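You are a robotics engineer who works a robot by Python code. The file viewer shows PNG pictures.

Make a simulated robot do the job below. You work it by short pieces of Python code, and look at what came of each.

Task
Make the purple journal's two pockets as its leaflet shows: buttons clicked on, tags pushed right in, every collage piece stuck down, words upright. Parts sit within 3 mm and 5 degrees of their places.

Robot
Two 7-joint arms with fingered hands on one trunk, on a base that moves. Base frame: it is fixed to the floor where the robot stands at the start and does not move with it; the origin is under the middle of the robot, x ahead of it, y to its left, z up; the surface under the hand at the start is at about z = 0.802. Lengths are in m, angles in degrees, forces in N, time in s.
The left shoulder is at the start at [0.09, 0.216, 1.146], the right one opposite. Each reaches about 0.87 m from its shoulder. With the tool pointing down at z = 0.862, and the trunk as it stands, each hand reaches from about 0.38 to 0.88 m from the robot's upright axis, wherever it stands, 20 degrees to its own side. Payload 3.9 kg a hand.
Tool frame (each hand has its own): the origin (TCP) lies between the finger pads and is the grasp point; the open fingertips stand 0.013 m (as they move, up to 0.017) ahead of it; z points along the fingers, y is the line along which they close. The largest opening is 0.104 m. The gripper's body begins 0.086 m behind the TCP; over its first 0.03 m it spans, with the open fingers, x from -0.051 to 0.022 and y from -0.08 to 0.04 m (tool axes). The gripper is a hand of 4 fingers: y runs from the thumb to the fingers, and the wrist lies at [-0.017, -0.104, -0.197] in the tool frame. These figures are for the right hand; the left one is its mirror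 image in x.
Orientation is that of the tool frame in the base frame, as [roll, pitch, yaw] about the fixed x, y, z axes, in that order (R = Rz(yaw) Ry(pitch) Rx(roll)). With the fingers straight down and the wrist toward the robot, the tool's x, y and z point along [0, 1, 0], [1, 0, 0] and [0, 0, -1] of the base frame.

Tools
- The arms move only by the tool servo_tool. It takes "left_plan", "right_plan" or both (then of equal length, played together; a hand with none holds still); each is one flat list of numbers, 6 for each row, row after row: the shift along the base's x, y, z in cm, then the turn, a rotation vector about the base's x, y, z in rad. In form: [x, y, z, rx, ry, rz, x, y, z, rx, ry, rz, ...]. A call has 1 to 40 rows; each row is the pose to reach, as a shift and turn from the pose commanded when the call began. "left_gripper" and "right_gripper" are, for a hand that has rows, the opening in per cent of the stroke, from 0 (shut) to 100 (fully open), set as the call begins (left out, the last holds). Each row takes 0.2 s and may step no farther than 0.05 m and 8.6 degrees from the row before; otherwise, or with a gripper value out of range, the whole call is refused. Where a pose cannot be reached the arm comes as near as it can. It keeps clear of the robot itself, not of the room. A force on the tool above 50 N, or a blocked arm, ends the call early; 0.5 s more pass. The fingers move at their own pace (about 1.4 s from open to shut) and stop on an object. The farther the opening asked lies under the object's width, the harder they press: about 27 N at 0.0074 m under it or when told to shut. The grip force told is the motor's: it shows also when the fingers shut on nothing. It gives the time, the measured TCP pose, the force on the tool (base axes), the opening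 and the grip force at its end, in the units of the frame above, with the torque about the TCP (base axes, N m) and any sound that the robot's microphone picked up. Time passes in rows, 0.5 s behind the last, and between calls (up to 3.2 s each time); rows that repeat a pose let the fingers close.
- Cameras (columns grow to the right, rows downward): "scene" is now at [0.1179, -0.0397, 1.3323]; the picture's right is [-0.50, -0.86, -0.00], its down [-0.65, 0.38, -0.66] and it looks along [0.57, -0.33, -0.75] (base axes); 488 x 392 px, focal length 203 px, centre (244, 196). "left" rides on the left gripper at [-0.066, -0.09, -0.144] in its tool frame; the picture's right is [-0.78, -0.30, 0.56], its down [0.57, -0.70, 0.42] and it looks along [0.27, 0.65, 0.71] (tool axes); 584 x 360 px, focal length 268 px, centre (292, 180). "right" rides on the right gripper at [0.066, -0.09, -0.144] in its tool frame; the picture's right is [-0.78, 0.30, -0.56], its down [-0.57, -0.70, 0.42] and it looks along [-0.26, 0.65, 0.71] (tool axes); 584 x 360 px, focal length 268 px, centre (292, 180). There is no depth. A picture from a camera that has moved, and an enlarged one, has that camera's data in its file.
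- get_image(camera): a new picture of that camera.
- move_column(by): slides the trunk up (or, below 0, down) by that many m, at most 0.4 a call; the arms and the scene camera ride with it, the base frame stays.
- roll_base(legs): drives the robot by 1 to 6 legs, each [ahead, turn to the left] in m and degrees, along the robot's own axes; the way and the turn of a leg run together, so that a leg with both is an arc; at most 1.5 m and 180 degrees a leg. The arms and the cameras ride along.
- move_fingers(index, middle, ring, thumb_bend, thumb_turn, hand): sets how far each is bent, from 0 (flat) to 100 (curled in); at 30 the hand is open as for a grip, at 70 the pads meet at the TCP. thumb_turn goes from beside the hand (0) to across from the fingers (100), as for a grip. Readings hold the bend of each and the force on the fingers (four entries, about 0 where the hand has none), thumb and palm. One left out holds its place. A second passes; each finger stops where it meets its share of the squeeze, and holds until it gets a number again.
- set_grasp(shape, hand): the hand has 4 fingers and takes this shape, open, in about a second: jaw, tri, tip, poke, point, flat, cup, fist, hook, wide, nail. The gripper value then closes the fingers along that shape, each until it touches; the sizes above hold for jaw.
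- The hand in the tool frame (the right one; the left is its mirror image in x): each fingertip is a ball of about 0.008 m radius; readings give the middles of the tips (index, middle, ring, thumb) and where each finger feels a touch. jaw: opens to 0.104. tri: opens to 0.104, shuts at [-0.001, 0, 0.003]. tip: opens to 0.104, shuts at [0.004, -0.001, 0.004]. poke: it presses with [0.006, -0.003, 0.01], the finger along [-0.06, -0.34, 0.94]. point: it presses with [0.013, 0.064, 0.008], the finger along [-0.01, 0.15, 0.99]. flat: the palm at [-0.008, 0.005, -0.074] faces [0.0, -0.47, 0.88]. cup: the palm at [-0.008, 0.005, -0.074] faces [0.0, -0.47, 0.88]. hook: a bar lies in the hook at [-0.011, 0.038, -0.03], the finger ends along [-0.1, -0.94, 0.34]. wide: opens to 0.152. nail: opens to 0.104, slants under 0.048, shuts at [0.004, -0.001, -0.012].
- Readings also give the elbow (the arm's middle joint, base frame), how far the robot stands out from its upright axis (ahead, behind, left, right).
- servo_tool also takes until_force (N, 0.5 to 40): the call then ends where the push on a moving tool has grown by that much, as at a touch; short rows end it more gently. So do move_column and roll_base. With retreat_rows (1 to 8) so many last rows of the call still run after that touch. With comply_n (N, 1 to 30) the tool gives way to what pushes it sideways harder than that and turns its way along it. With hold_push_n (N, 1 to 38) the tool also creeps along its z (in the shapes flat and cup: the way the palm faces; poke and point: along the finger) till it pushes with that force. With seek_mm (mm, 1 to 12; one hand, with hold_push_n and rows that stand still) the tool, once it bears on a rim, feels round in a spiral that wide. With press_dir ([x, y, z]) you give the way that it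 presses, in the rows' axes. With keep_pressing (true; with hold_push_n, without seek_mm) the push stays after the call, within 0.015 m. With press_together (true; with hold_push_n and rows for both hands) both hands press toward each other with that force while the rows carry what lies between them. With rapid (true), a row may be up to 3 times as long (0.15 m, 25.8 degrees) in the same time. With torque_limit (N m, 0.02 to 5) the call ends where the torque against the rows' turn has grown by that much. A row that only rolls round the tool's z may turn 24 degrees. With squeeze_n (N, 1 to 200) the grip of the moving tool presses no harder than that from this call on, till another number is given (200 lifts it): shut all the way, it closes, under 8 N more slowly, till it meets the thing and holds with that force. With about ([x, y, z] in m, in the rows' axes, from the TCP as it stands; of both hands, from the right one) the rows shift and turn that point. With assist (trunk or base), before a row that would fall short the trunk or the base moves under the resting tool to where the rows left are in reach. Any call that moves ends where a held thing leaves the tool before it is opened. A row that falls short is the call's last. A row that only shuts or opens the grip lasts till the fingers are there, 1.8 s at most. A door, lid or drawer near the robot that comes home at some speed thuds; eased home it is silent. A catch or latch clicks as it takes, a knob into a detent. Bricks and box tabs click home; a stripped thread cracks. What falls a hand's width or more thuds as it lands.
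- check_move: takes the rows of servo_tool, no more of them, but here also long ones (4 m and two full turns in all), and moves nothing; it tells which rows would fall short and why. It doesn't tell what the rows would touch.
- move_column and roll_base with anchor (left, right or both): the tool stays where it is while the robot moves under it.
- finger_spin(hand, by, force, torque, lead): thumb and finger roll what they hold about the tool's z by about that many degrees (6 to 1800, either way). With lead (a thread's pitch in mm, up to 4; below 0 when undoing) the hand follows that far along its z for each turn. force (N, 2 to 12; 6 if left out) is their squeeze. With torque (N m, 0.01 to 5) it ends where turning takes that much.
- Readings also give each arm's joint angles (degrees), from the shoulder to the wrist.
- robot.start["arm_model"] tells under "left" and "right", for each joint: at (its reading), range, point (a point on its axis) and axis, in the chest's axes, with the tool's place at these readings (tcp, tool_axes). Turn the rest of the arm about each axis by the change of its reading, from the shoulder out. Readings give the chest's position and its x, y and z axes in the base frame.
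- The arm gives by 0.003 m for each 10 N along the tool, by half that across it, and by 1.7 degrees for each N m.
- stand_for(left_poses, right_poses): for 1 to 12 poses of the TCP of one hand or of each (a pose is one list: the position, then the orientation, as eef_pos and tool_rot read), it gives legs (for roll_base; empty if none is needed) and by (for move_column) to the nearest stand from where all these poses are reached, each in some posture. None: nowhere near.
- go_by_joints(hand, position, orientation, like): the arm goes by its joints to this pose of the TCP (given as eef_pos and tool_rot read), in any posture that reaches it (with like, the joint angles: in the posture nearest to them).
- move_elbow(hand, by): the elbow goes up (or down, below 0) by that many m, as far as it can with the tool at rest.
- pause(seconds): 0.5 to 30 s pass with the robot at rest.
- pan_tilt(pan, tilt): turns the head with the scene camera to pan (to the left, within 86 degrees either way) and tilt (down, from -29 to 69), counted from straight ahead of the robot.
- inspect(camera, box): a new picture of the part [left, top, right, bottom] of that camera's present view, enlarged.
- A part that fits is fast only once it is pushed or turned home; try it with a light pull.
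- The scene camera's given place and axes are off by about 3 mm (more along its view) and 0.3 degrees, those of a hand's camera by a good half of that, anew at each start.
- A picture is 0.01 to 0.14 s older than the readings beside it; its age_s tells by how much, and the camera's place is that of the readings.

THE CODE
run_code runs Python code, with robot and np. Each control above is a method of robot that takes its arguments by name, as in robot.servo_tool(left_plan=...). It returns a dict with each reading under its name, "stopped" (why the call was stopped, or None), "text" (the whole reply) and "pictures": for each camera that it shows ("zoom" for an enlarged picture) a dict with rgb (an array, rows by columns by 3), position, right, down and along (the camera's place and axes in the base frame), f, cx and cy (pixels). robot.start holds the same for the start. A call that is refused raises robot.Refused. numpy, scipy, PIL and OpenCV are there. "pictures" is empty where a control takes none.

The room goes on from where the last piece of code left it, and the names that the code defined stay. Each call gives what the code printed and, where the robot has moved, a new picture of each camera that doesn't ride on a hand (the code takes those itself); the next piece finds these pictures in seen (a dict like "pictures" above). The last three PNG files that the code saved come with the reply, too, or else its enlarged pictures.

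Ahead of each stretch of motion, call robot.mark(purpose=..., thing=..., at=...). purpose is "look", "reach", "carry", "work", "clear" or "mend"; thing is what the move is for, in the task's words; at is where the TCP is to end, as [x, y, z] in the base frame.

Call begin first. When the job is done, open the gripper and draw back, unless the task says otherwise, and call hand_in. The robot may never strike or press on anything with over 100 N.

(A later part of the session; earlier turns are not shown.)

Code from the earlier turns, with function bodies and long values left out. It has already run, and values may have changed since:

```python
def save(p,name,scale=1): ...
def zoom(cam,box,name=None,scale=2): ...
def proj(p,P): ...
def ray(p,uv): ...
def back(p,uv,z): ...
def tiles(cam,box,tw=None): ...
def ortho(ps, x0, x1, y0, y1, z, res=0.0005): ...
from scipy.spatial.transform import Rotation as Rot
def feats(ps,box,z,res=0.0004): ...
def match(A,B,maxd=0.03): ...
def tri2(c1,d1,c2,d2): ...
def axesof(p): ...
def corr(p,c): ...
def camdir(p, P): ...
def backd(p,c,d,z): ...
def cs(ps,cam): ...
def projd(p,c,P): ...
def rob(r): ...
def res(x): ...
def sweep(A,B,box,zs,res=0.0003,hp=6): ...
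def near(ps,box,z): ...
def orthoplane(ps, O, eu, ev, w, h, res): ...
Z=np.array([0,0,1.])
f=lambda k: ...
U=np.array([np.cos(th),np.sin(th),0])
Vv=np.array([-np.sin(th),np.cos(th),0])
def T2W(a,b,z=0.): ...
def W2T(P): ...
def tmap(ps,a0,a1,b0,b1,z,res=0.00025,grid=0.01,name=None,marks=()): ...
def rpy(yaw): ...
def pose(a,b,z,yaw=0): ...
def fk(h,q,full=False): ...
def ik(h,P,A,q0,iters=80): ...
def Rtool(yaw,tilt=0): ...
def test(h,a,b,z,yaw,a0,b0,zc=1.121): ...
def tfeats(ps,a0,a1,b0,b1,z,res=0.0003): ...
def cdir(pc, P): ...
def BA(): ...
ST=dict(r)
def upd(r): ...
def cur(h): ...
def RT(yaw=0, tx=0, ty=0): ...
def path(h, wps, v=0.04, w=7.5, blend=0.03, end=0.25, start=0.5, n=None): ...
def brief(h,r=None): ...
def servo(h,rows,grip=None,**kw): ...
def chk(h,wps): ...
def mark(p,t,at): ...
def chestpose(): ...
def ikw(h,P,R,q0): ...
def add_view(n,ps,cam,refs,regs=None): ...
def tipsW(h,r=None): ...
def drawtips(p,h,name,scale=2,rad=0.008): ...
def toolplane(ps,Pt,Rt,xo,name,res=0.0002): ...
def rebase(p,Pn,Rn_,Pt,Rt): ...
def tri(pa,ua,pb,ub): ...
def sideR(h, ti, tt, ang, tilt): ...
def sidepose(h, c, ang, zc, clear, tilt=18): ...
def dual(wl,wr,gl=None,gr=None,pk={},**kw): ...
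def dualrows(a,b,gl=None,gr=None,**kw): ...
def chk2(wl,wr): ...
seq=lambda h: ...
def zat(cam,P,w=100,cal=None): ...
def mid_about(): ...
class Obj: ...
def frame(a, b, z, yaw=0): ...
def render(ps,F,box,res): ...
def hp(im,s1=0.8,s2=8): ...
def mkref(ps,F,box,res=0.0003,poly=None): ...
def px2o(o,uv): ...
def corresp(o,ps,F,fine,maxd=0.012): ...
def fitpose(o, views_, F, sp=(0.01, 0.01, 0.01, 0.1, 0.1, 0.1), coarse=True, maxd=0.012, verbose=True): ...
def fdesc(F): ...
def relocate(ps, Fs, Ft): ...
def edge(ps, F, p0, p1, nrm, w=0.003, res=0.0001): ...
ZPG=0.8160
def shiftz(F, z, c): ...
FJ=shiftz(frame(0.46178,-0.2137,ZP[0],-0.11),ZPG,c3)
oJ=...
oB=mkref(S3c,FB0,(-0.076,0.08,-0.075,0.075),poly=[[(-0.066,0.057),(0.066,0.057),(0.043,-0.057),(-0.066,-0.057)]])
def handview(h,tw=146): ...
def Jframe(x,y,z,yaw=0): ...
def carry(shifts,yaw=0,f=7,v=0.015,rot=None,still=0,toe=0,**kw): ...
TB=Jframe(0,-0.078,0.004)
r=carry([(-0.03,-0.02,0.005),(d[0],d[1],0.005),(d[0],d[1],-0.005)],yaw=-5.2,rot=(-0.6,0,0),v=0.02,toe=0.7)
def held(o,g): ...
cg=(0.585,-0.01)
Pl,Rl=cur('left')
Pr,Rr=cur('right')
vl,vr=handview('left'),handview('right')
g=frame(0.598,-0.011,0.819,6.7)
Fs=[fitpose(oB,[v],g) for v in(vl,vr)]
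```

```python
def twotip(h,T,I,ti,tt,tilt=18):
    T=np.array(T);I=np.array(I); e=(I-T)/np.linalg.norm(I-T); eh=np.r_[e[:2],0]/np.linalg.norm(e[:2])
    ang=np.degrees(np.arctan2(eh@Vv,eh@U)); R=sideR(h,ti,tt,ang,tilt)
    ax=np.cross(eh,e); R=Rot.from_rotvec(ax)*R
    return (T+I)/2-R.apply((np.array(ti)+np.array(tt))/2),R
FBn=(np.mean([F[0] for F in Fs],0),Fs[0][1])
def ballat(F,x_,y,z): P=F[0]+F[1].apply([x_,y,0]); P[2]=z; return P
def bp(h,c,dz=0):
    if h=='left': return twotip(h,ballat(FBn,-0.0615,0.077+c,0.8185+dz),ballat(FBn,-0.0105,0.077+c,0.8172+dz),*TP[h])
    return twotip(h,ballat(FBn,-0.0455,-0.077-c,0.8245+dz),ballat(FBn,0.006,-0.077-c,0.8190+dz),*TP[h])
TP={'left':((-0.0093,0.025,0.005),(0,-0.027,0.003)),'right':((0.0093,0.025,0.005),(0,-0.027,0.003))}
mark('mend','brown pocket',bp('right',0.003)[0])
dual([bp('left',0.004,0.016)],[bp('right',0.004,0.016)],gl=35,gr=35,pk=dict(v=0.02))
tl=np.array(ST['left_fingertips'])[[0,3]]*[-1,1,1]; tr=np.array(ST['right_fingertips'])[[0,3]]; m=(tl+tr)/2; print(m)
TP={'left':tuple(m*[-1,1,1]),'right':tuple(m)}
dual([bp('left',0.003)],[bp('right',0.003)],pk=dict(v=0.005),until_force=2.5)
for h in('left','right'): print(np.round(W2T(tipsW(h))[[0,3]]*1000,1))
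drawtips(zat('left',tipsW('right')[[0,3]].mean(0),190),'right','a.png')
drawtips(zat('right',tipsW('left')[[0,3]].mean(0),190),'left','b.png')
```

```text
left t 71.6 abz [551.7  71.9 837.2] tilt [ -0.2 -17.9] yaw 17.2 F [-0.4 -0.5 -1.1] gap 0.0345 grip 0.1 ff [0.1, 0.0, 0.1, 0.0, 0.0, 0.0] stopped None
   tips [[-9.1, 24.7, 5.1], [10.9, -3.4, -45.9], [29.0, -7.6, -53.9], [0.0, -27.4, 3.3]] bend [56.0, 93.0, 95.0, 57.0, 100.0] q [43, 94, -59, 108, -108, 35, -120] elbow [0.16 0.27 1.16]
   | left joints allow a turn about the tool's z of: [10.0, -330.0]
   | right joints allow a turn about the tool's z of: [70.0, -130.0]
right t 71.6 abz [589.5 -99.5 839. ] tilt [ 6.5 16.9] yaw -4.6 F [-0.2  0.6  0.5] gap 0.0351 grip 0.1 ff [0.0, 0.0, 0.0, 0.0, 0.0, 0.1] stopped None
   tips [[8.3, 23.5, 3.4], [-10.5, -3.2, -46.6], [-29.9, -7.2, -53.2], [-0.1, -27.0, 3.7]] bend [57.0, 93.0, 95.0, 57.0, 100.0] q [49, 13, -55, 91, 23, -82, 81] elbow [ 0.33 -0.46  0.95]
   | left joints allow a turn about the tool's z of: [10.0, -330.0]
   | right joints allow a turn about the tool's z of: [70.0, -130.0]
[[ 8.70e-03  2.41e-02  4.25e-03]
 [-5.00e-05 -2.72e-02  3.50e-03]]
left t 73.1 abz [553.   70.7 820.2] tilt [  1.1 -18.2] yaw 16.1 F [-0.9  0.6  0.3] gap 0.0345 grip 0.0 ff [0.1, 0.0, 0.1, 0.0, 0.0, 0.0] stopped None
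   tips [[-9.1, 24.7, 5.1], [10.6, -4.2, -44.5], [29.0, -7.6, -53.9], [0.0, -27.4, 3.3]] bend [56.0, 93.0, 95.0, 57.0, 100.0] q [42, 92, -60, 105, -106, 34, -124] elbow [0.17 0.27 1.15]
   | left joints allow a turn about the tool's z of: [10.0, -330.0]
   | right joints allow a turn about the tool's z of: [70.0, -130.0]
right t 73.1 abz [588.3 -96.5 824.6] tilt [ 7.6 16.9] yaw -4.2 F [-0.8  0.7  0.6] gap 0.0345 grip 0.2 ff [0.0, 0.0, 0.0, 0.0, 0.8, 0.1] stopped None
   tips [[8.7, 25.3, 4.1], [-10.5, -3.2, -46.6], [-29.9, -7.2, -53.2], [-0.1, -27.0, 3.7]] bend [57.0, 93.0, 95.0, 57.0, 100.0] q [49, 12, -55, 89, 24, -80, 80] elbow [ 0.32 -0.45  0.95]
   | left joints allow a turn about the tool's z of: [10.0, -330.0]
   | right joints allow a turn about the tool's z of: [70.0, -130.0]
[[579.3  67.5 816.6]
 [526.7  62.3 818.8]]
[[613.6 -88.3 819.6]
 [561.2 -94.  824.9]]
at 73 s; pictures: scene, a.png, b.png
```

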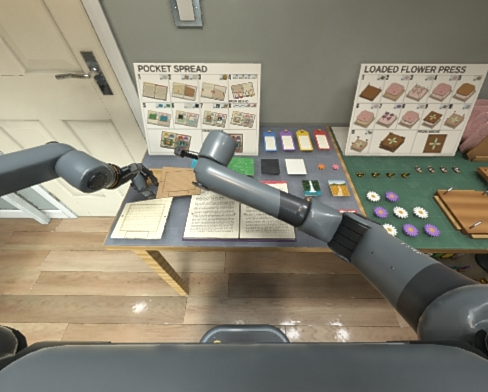

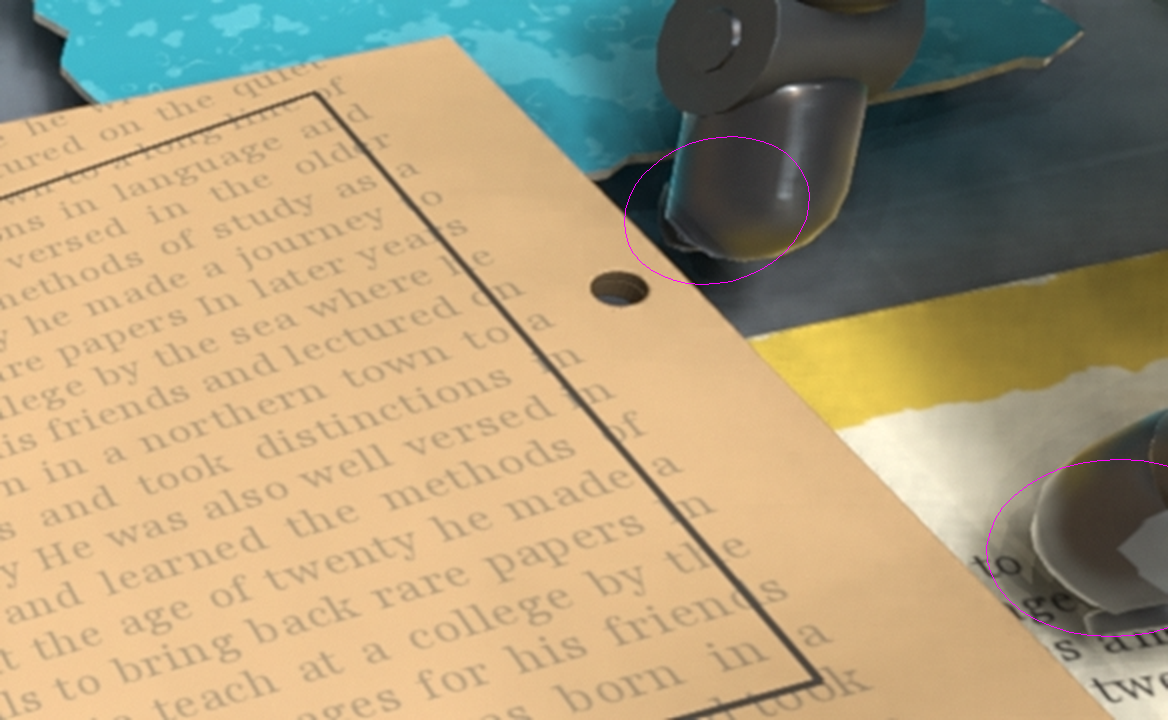

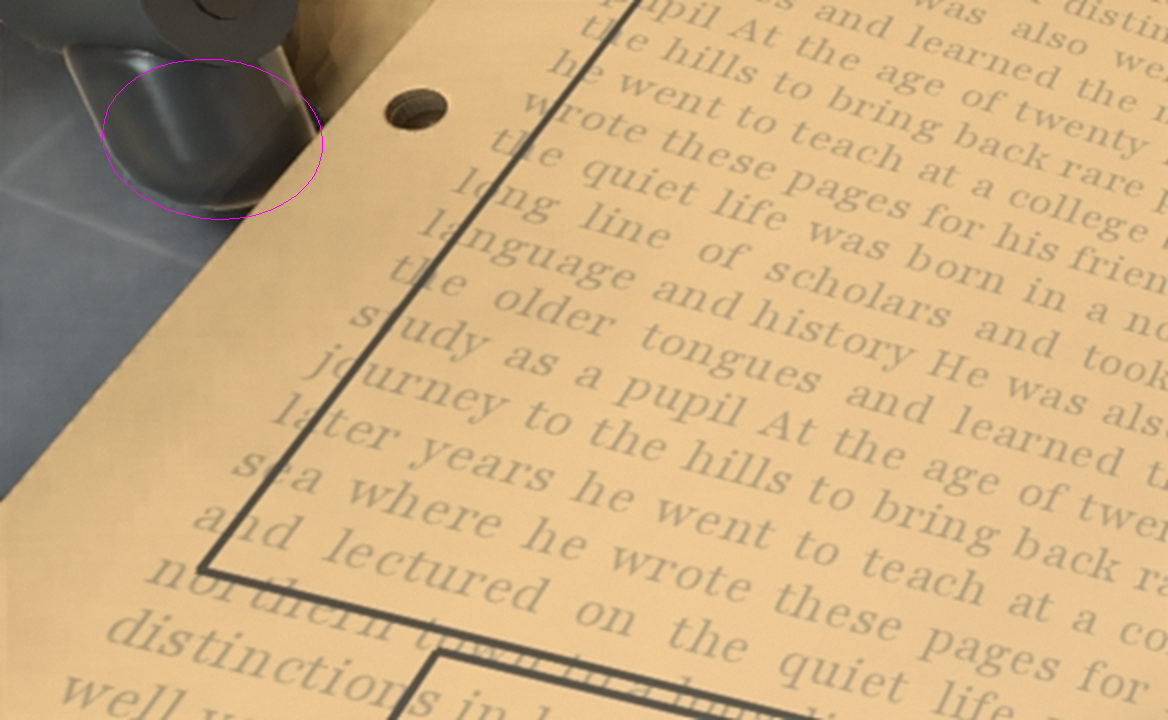

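```python
a=np.zeros((9,6)); b=np.zeros((9,6)); k=np.minimum(1,np.arange(1,10)/2)
a[:,5]=-np.radians(0.3)*k; b[:,5]=np.radians(1.0)*k
r=dualrows(a,b,hold_push_n=11,press_together=True)
for h in('left','right'): print(np.round(W2T(tipsW(h))[[0,3]]*1000,1))
drawtips(zat('left',tipsW('right')[[0,3]].mean(0),190),'right','a.png')
drawtips(zat('right',tipsW('left')[[0,3]].mean(0),190),'left','b.png')
vl=handview('left'); F=fitpose(oB,[vl],FBn); print(fdesc(F))
```

```text
left t 75.4 abz [553.2  64.6 819.4] tilt [  1.2 -17.7] yaw 16.2 F [-2.3 11.6  0.5] gap 0.0385 grip 0.0 ff [5.6, 0.0, 0.0, 0.0, 5.9, 0.0] stopped None
   tips [[-8.5, 24.4, 4.2], [10.6, -4.2, -44.5], [29.0, -7.6, -53.9], [1.3, -28.1, 2.3]] bend [57.0, 93.0, 95.0, 54.0, 100.0] q [42, 91, -60, 105, -108, 36, -122] elbow [0.17 0.27 1.14]
   | left joints allow a turn about the tool's z of: [10.0, -330.0]
   | right joints allow a turn about the tool's z of: [60.0, -120.0]
right t 75.4 abz [587.2 -90.6 825.4] tilt [ 7.8 16.7] yaw -3.9 F [ 2.8 -9.8  4.8] gap 0.0349 grip 0.9 ff [6.9, 0.0, 0.0, 0.0, 8.0, 0.1] stopped None
   tips [[8.7, 25.3, 4.1], [-11.1, -3.0, -48.4], [-30.1, -6.9, -56.9], [-2.3, -23.0, 2.3]] bend [57.0, 95.0, 97.0, 58.0, 100.0] q [49, 11, -55, 88, 24, -80, 80] elbow [ 0.33 -0.45  0.95]
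   | left joints allow a turn about the tool's z of: [10.0, -330.0]
   | right joints allow a turn about the tool's z of: [60.0, -120.0]
[[579.1  62.2 816.4]
 [525.9  57.5 818.6]]
[[612.4 -82.3 820.3]
 [564.  -91.  825.9]]
  n [667] rms 0.047 x [ 2.38 -0.74  1.54] [-0.46 -0.43  1.18]
[599.64 -10.73 820.72  -1.35   0.99   7.58]
at 75 s; pictures: scene, a.png, b.png
```

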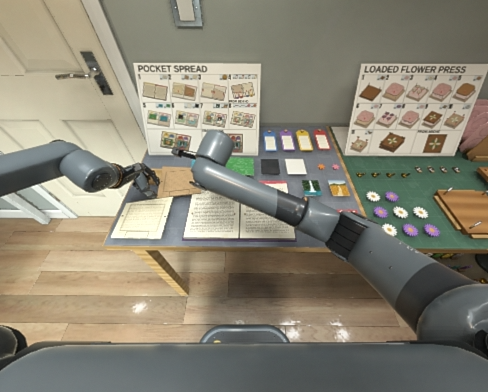

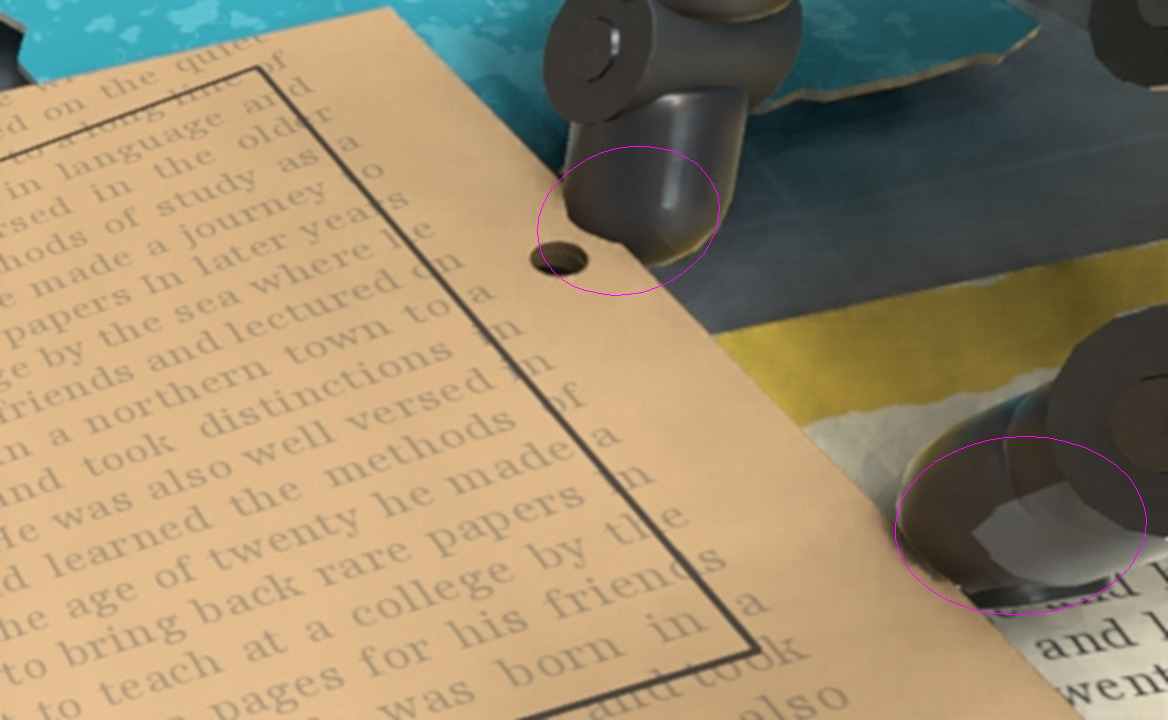

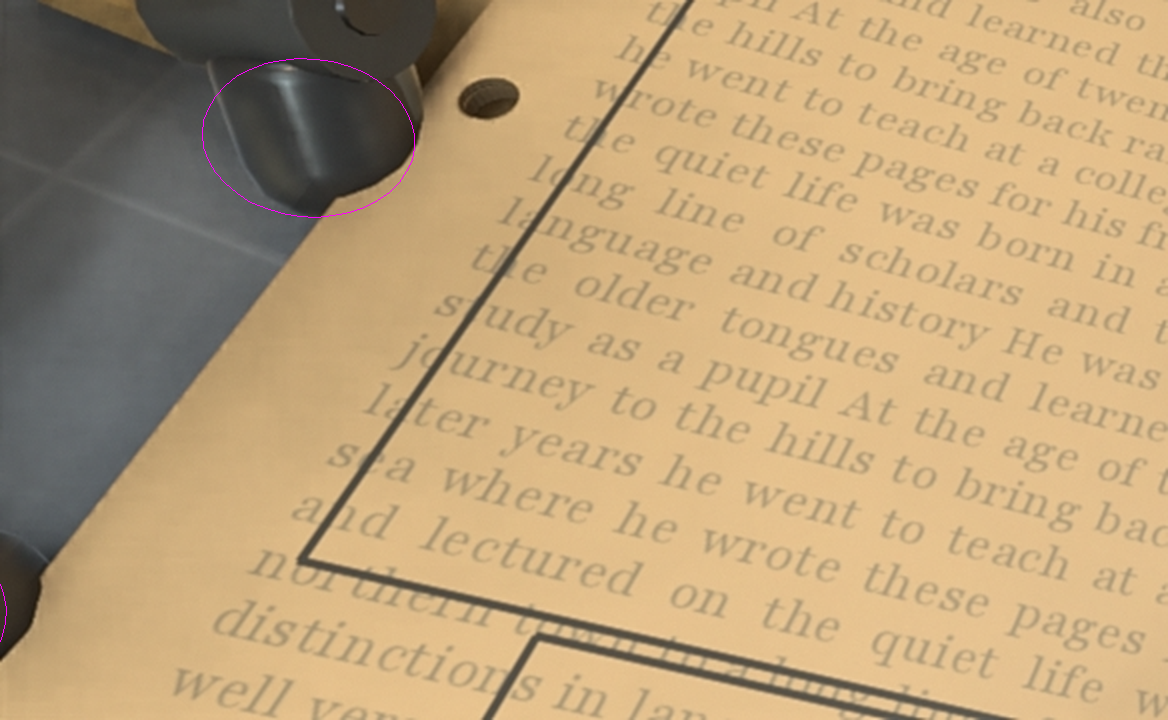

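```python
def inhand(F,h):
    P,R=cur(h); return np.round(np.r_[R.inv().apply(F[0]-P)*1000,(R.inv()*F[1]).as_euler('zyx',degrees=True)],1)
def track(o,F,h,P0R0):  # expected frame after the hand moved
    P,R=cur(h); D=R*P0R0[1].inv(); return (P+D.apply(F[0]-P0R0[0]),D*F[1])
FL=F; FR=fitpose(oB,[handview('right')],F); print(inhand(FL,'left'),inhand(FR,'right'))
def step_check(o,fn):
    global FL,FR
    c=[cur('left'),cur('right')]; r=fn()
    if min(sum(r['left_finger forces']),sum(r['right_finger forces']))<3: print('LOST'); return False
    FL=fitpose(o,[handview('left')],track(o,FL,'left',c[0]),verbose=False); FR=fitpose(o,[handview('right')],track(o,FR,'right',c[1]),verbose=False)
    print(fdesc(FL),fdesc(FR)); print(inhand(FL,'left'),inhand(FR,'right')); return True
mark('carry','brown pocket',cur('right')[0]+0.02*Z)
step_check(oB,lambda:carry([(0,0,0.02)],v=0.004,f=11,rot=(1.2,-0.8,0)))
drawtips(zat('left',tipsW('right')[[0,3]].mean(0),190),'right','a.png')
drawtips(zat('right',tipsW('left')[[0,3]].mean(0),190),'left','b.png')
```

```text
n [661] rms 0.052 x [-2.05 -0.8  -1.31] [ 0.05 -0.    0.03]
[-82.1  24.1  22.6 -98.9 -16.2 177.5] [ 74.5   7.5  27.3 -77.4  17.8 172.2]
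7 rows
left t 77.2 abz [555.8  63.9 841.2] tilt [  0.1 -16.5] yaw 16.2 F [-2.6 11.7  0.2] gap 0.0335 grip 0.1 ff [12.7, 0.0, 0.0, 0.1, 3.3, 0.0] stopped None
   tips [[-8.6, 22.0, 4.2], [10.0, -3.0, -49.0], [29.3, -7.2, -56.2], [0.8, -22.6, 1.7]] bend [60.0, 94.0, 96.0, 57.0, 100.0] q [44, 93, -58, 108, -109, 38, -120] elbow [0.17 0.27 1.15]
   | left joints allow a turn about the tool's z of: [10.0, -330.0]
   | right joints allow a turn about the tool's z of: [70.0, -130.0]
right t 77.2 abz [586.3 -90.8 841.5] tilt [ 7.  17.6] yaw -4.0 F [  1.9 -10.3   0.4] gap 0.0363 grip 0.9 ff [8.3, 0.0, 0.1, 0.0, 2.9, 0.0] stopped None
   tips [[9.5, 23.7, 3.7], [-10.7, -3.7, -47.5], [-30.0, -6.9, -54.9], [-1.8, -25.7, 1.8]] bend [58.0, 94.0, 96.0, 56.0, 100.0] q [49, 11, -54, 90, 23, -81, 80] elbow [ 0.33 -0.45  0.95]
   | left joints allow a turn about the tool's z of: [10.0, -330.0]
   | right joints allow a turn about the tool's z of: [70.0, -130.0]
[598.45 -10.97 840.21   1.23   0.86   7.34] [597.36 -10.88 839.04   1.27   0.84   7.23]
[-80.3  20.4  23.6 -99.2 -17.7 178.1] [ 76.2   7.3  25.6 -77.9  16.2 173.2]
at 77 s; pictures: scene, a.png, b.png
```

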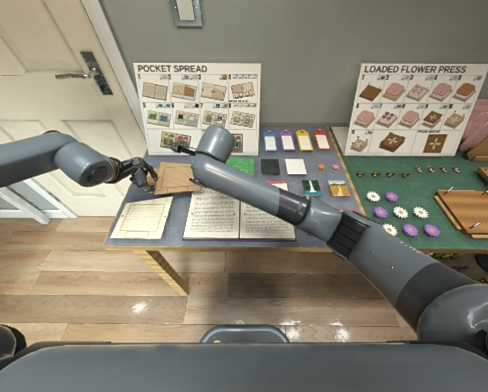

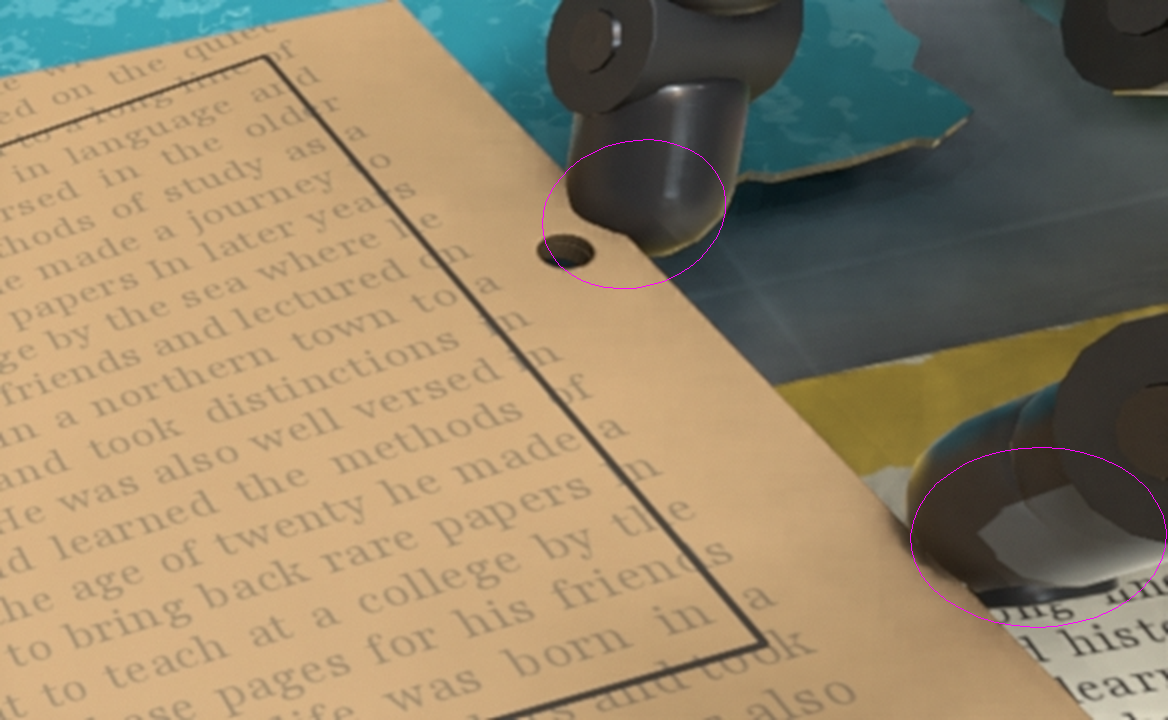

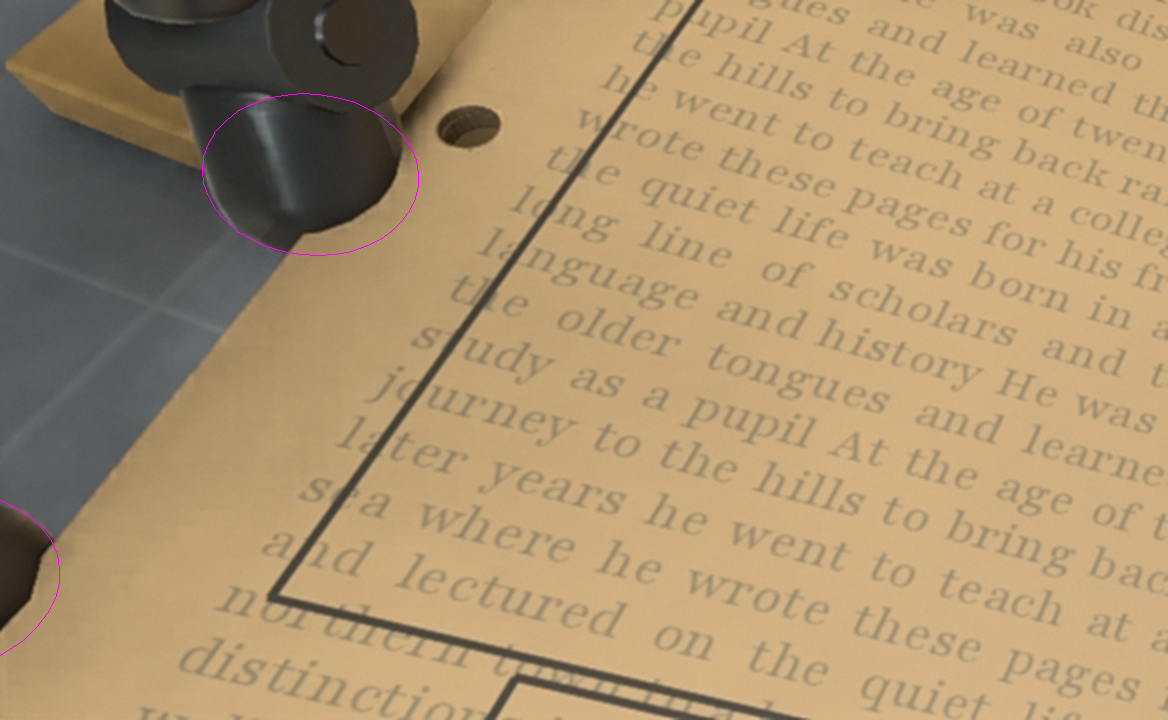

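```python
d=(fdesc(TB)-(fdesc(FL)+fdesc(FR))/2); print(d)
mark('carry','brown pocket',cur('right')[0]+T2W(d[0]/1000,d[1]/1000,-0.005))
step_check(oB,lambda:carry([(d[0]*0.00045,d[1]*0.00045,0.003)],yaw=d[5]*0.5,v=0.007,f=11,rot=(-1,-0.8,0)))
drawtips(zat('left',tipsW('right')[[0,3]].mean(0),190),'right','a.png')
drawtips(zat('right',tipsW('left')[[0,3]].mean(0),190),'left','b.png')
```

```text
[-135.745 -280.755  -19.625   -1.25    -0.85    -7.395]
22 rows
left t 82.1 abz [499.1 -60.1 841.5] tilt [  0.1 -17.7] yaw 12.8 F [-1.9 11.8  0.4] gap 0.0344 grip 0.6 ff [14.5, 0.1, 0.0, 0.0, 2.9, 0.0] stopped None
   tips [[-8.6, 22.0, 4.2], [11.2, -4.6, -47.3], [29.3, -7.2, -56.2], [2.3, -23.8, 2.3]] bend [59.0, 94.0, 96.0, 56.0, 100.0] q [45, 84, -55, 125, -128, 53, -97] elbow [0.2  0.26 1.13]
   | left joints allow a turn about the tool's z of: [30.0, -310.0]
   | right joints allow a turn about the tool's z of: [80.0, -250.0]
right t 82.1 abz [ 521.7 -216.9  846.9] tilt [ 5.7 17.1] yaw -7.3 F [  1.1 -12.4  -0.9] gap 0.0347 grip 0.7 ff [9.4, 0.0, 0.0, 0.0, 2.4, 0.0] stopped None
   tips [[8.7, 25.2, 3.8], [-10.7, -3.7, -47.5], [-30.2, -6.8, -56.7], [-0.9, -25.2, 2.6]] bend [56.0, 94.0, 96.0, 56.0, 100.0] q [31, 29, -49, 120, 20, -90, 80] elbow [ 0.26 -0.56  0.91]
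   | left joints allow a turn about the tool's z of: [30.0, -310.0]
   | right joints allow a turn about the tool's z of: [80.0, -250.0]
[ 5.3696e+02 -1.3814e+02  8.4413e+02 -3.0000e-01 -1.8000e-01  4.2600e+00] [ 5.3826e+02 -1.3948e+02  8.4304e+02 -3.0000e-01 -2.4000e-01  4.2200e+00]
[-81.5  19.9  22.2 -99.  -17.2 177.8] [ 74.6   8.2  25.5 -77.3  16.9 172.7]
at 82 s; pictures: scene, a.png, b.png
```

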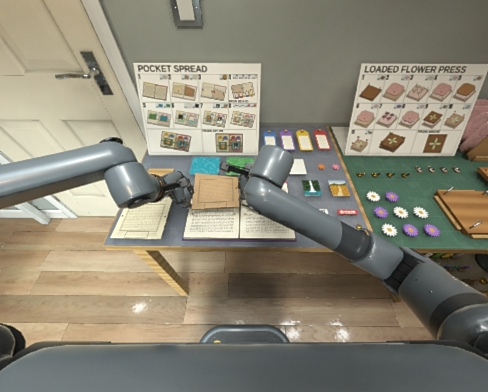

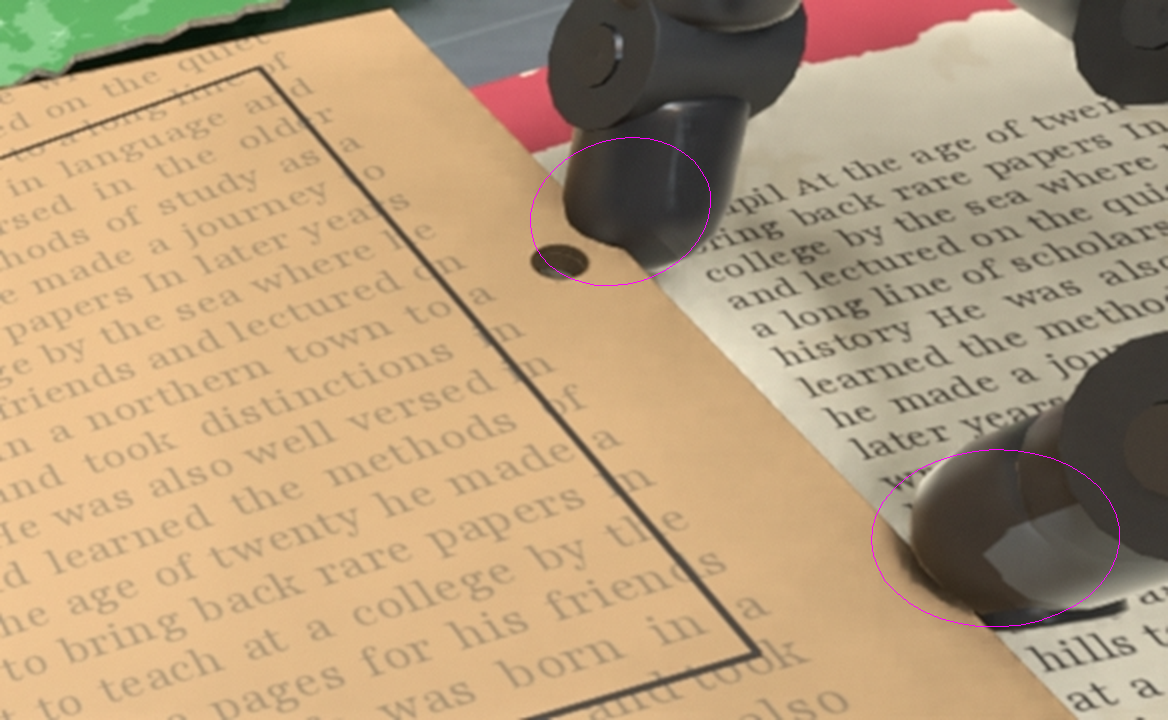

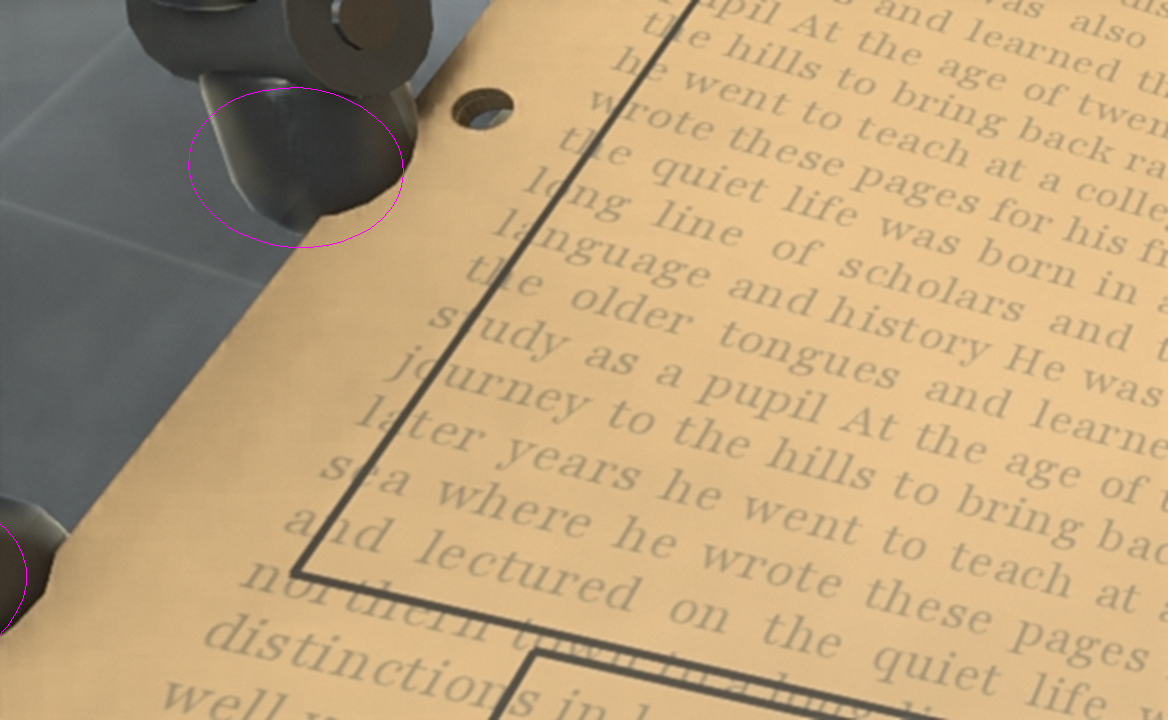

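```python
d=(fdesc(TB)-(fdesc(FL)+fdesc(FR))/2); print(d)
c0=(FL[0]+FR[0])/2
def rigid(h,sh,yaw):
    P,R=cur(h); D=Rot.from_euler('z',yaw,degrees=True); return (c0+T2W(*sh)+D.apply(P-c0),D*R)
W=lambda h:[rigid(h,(d[0]/2000,d[1]/2000,0),d[5]/2),rigid(h,(d[0]/1000,d[1]/1000,0),d[5]),rigid(h,(d[0]/1000,d[1]/1000,-0.022),d[5]),rigid(h,(d[0]/1000-0.005,d[1]/1000-0.005,-0.005),d[5])]
chk2(W('left'),W('right'))
for h in('left','right'):
    for P,R in W(h): q,e=ikw(h,P,R,ST[h+'_joint angles']); print(h,np.round(W2T(P),3),np.round(q),round(e,4))
```

```text
[ -75.45  -152.87   -23.585    0.3      0.21    -4.35 ]
every row is in reach
left fingertips at the last pose, as now bent (base frame): [[0.411, -0.288, 0.835], [0.387, -0.253, 0.879], [0.384, -0.232, 0.881], [0.365, -0.277, 0.835]]
right fingertips at the last pose, as now bent (base frame): [[0.402, -0.424, 0.839], [0.37, -0.45, 0.884], [0.36, -0.468, 0.888], [0.352, -0.418, 0.843]]
left [ 0.464 -0.135  0.842] [  63.   76.  -72.  131. -134.   61.  -81.] 0.0
left [ 0.43  -0.21   0.842] [  85.   60.  -91.  132. -136.   66.  -62.] 0.0
left [ 0.43 -0.21  0.82] [  82.   58.  -92.  130. -140.   66.  -61.] 0.0
left [ 0.425 -0.215  0.836] [  86.   58.  -93.  132. -137.   66.  -60.] 0.0
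right [ 0.481 -0.293  0.847] [ 27.  50. -49. 136.  25. -84.  88.] 0.0
right [ 0.44  -0.368  0.847] [  2.  50. -30. 144.  22. -85.  75.] 0.0108
right [ 0.44  -0.368  0.825] [ -0.  48. -32. 143.  18. -82.  73.] 0.0
right [ 0.435 -0.373  0.842] [ -1.  48. -29. 144.  20. -85.  72.] 0.0139
at 82 s; pictures: scene
```

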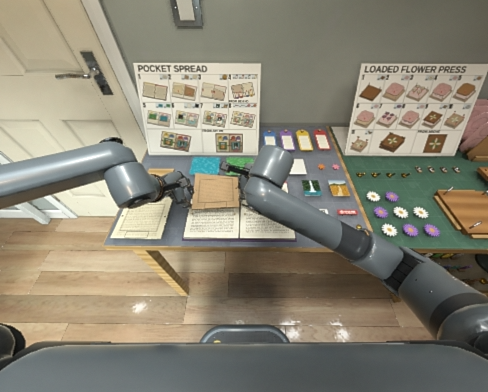

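```python
def rb(legs,**kw):
    r=upd(robot.roll_base(legs=legs,**kw)); print(r['robot x, y, heading'],r['stopped']); brief('left',r); brief('right',r); return r
ok=step_check(oB,lambda:rb([[-0.045,0]]))
if ok:
    d=(fdesc(TB)-(fdesc(FL)+fdesc(FR))/2); print(d)
    ok=step_check(oB,lambda:carry([(d[0]/1000,d[1]/1000,-0.003)],yaw=d[5],v=0.007,f=11,rot=(d[3],d[4],0)))
save(robot.get_image(camera='left')['pictures']['left'],'a.png',2)
save(robot.get_image(camera='right')['pictures']['right'],'b.png',2)
if ok: hb=held(oB,FL); print(hb-fdesc(TB))
```

```text
[-0.0642, -0.2255, -7.6] None
left t 83.6 abz [456.2 -60.8 841.1] tilt [  0.1 -17.7] yaw 12.8 F [-0.7 10.8 -0.7] gap 0.0344 grip 0.3 ff [14.2, 0.1, 0.0, 0.0, 3.1, 0.0] stopped None
   tips [[-8.6, 22.0, 4.2], [10.9, -3.6, -47.6], [30.6, -7.0, -54.6], [2.3, -23.8, 2.3]] bend [59.0, 94.0, 96.0, 56.0, 100.0] q [45, 84, -55, 125, -128, 53, -97] elbow [0.16 0.26 1.13]
right t 83.6 abz [ 477.8 -218.4  846.4] tilt [ 5.6 17.1] yaw -7.4 F [  1.7 -12.3  -0.7] gap 0.0347 grip 0.2 ff [9.2, 0.0, 0.0, 0.0, 2.4, 0.0] stopped None
   tips [[8.7, 25.2, 3.8], [-10.7, -3.7, -47.5], [-30.2, -6.8, -56.7], [-0.9, -25.2, 2.6]] bend [56.0, 94.0, 96.0, 56.0, 100.0] q [31, 29, -49, 121, 19, -90, 80] elbow [ 0.22 -0.56  0.91]
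[ 4.9568e+02 -1.3899e+02  8.4234e+02  4.0000e-02 -3.4000e-01  4.1500e+00] [ 4.9330e+02 -1.3950e+02  8.4103e+02  1.1000e-01 -2.6000e-01  4.0100e+00]
[-81.6  21.5  23.6 -99.1 -17.5 177.5] [ 75.5   7.   27.5 -77.4  16.4 172.9]
[-3.23300e+01 -1.52435e+02 -2.16850e+01 -7.50000e-02  3.00000e-01
 -4.19000e+00]
25 rows
left t 89.1 abz [ 428.2 -213.6  838.6] tilt [  1.  -17.4] yaw 8.4 F [-1.1 12.7 -0.1] gap 0.035 grip 0.0 ff [15.0, 0.0, 0.1, 0.0, 3.1, 0.1] stopped None
   tips [[-8.4, 23.3, 3.2], [10.9, -3.6, -47.6], [30.6, -7.0, -54.6], [2.3, -23.8, 2.3]] bend [59.0, 94.0, 96.0, 56.0, 100.0] q [54, 56, -60, 124, -140, 74, -87] elbow [0.25 0.18 1.05]
   | left joints allow a turn about the tool's z of: [50.0, -300.0]
   | right joints allow a turn about the tool's z of: [80.0, -250.0]
right t 89.1 abz [ 438.5 -371.7  843.2] tilt [ 5.5 17.3] yaw -11.5 F [  0.9 -11.5  -1.5] gap 0.0353 grip 0.0 ff [9.8, 0.0, 0.1, 0.1, 2.0, 0.0] stopped None
   tips [[8.6, 26.5, 4.9], [-10.7, -3.7, -47.5], [-30.2, -6.8, -56.7], [-0.9, -25.2, 2.6]] bend [56.0, 94.0, 96.0, 56.0, 100.0] q [8, 48, -30, 138, 26, -84, 72] elbow [ 0.11 -0.66  0.92]
   | left joints allow a turn about the tool's z of: [50.0, -300.0]
   | right joints allow a turn about the tool's z of: [80.0, -250.0]
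[ 4.6180e+02 -2.9367e+02  8.4126e+02 -2.7000e-01 -5.0000e-02 -2.3000e-01] [ 4.6227e+02 -2.9435e+02  8.3952e+02 -1.5000e-01 -1.5000e-01 -4.0000e-01]
[-81.3  21.8  21.7 -99.  -17.  177.7] [ 76.3   9.6  25.6 -77.6  16.7 172.4]
  n [27] rms 0.056 x [-0.31 -0.03  1.85] [-0.07 -0.02  0.03]
  n [634] rms 0.051 x [ 0.27  0.02 -1.93] [ 0.07  0.03 -0.03]
left [ 4.6208e+02 -2.9366e+02  8.3932e+02 -1.9000e-01 -1.0000e-02 -2.6000e-01]
  n [83] rms 0.052 x [ 0.23 -0.68  0.47] [ 0.06  0.01 -0.04]
  n [672] rms 0.046 x [ 0.3   0.03 -2.14] [ 0.07 -0.12 -0.12]
right [ 4.6210e+02 -2.9365e+02  8.3912e+02 -2.0000e-01 -1.6000e-01 -3.6000e-01]
[-0.07  -1.975 19.22  -0.195 -0.085 -0.2  ]
at 89 s; pictures: scene, a.png, b.png
```

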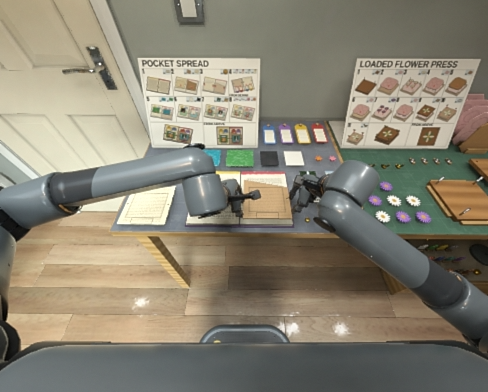

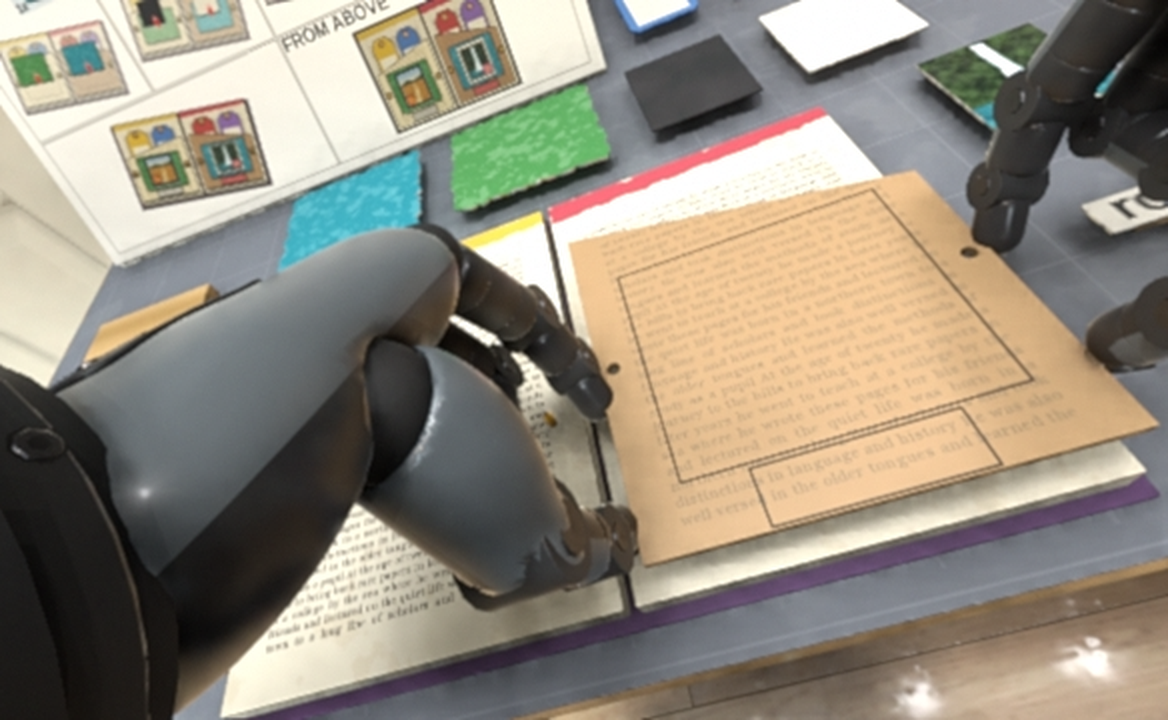

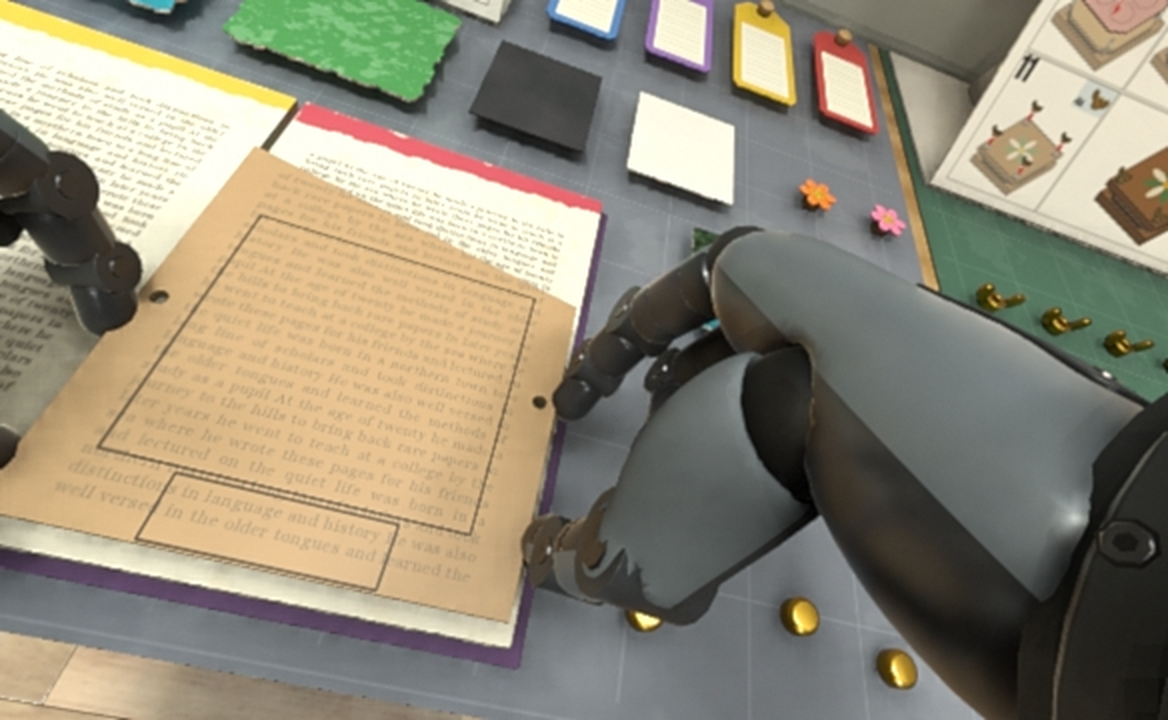

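```python
e=fdesc(TB)-hb
ok=step_check(oB,lambda:carry([(e[0]/1000,e[1]/1000,-0.008)],yaw=e[5],v=0.003,f=11,still=1))
hb=held(oB,FL); print(hb-fdesc(TB))
save(zat('left',Jframe(0,-0.015,0.012)[0],98),'a.png',2); save(zat('right',Jframe(0,-0.141,0.012)[0],98),'b.png',2)
```

```text
6 rows
left t 90.4 abz [ 427.9 -212.8  830.7] tilt [  1.1 -17.7] yaw 8.4 F [-1.4 11.2  0.3] gap 0.035 grip 0.7 ff [14.7, 0.0, 0.1, 0.0, 2.8, 0.0] stopped None
   tips [[-8.4, 23.3, 3.2], [10.9, -3.6, -47.6], [30.6, -7.0, -54.6], [2.3, -23.8, 2.3]] bend [59.0, 94.0, 96.0, 56.0, 100.0] q [53, 56, -60, 124, -141, 73, -87] elbow [0.25 0.18 1.05]
   | left joints allow a turn about the tool's z of: [50.0, -330.0]
   | right joints allow a turn about the tool's z of: [40.0, -250.0]
right t 90.4 abz [ 438.6 -369.5  835.5] tilt [ 5.5 17.3] yaw -11.5 F [  1.4 -12.    0.2] gap 0.0353 grip 0.6 ff [9.5, 0.1, 0.0, 0.0, 2.1, 0.0] stopped None
   tips [[8.6, 26.5, 4.9], [-10.7, -3.7, -47.5], [-30.2, -6.8, -56.7], [-0.9, -25.2, 2.6]] bend [56.0, 94.0, 96.0, 56.0, 100.0] q [8, 48, -30, 137, 25, -83, 72] elbow [ 0.1  -0.65  0.93]
   | left joints allow a turn about the tool's z of: [50.0, -330.0]
   | right joints allow a turn about the tool's z of: [40.0, -250.0]
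[ 4.6131e+02 -2.9187e+02  8.3338e+02 -1.0000e-02 -1.1000e-01 -2.2000e-01] [ 4.6085e+02 -2.9236e+02  8.3112e+02  2.0000e-02 -9.0000e-02 -2.0000e-01]
[-80.2  21.7  21.6 -99.1 -17.5 177.4] [ 75.5   8.2  26.2 -77.5  16.6 172.5]
  n [44] rms 0.078 x [-1.21  0.07  2.94] [0.12 0.22 0.13]
  n [676] rms 0.047 x [ 0.96 -0.04 -2.78] [-0.12 -0.22 -0.13]
left [ 4.6228e+02 -2.9191e+02  8.3060e+02 -1.3000e-01 -3.3000e-01 -3.6000e-01]
  n [92] rms 0.066 x [-1.4  -0.12  0.14] [0.07 0.07 0.04]
  n [672] rms 0.046 x [ 0.88 -0.35 -2.3 ] [-0.03 -0.06 -0.02]
right [ 4.6219e+02 -2.9222e+02  8.3108e+02 -4.0000e-02 -1.6000e-01 -2.4000e-01]
[ 0.075 -0.385 10.84  -0.085 -0.245 -0.19 ]
at 90 s; pictures: scene, a.png, b.png
```

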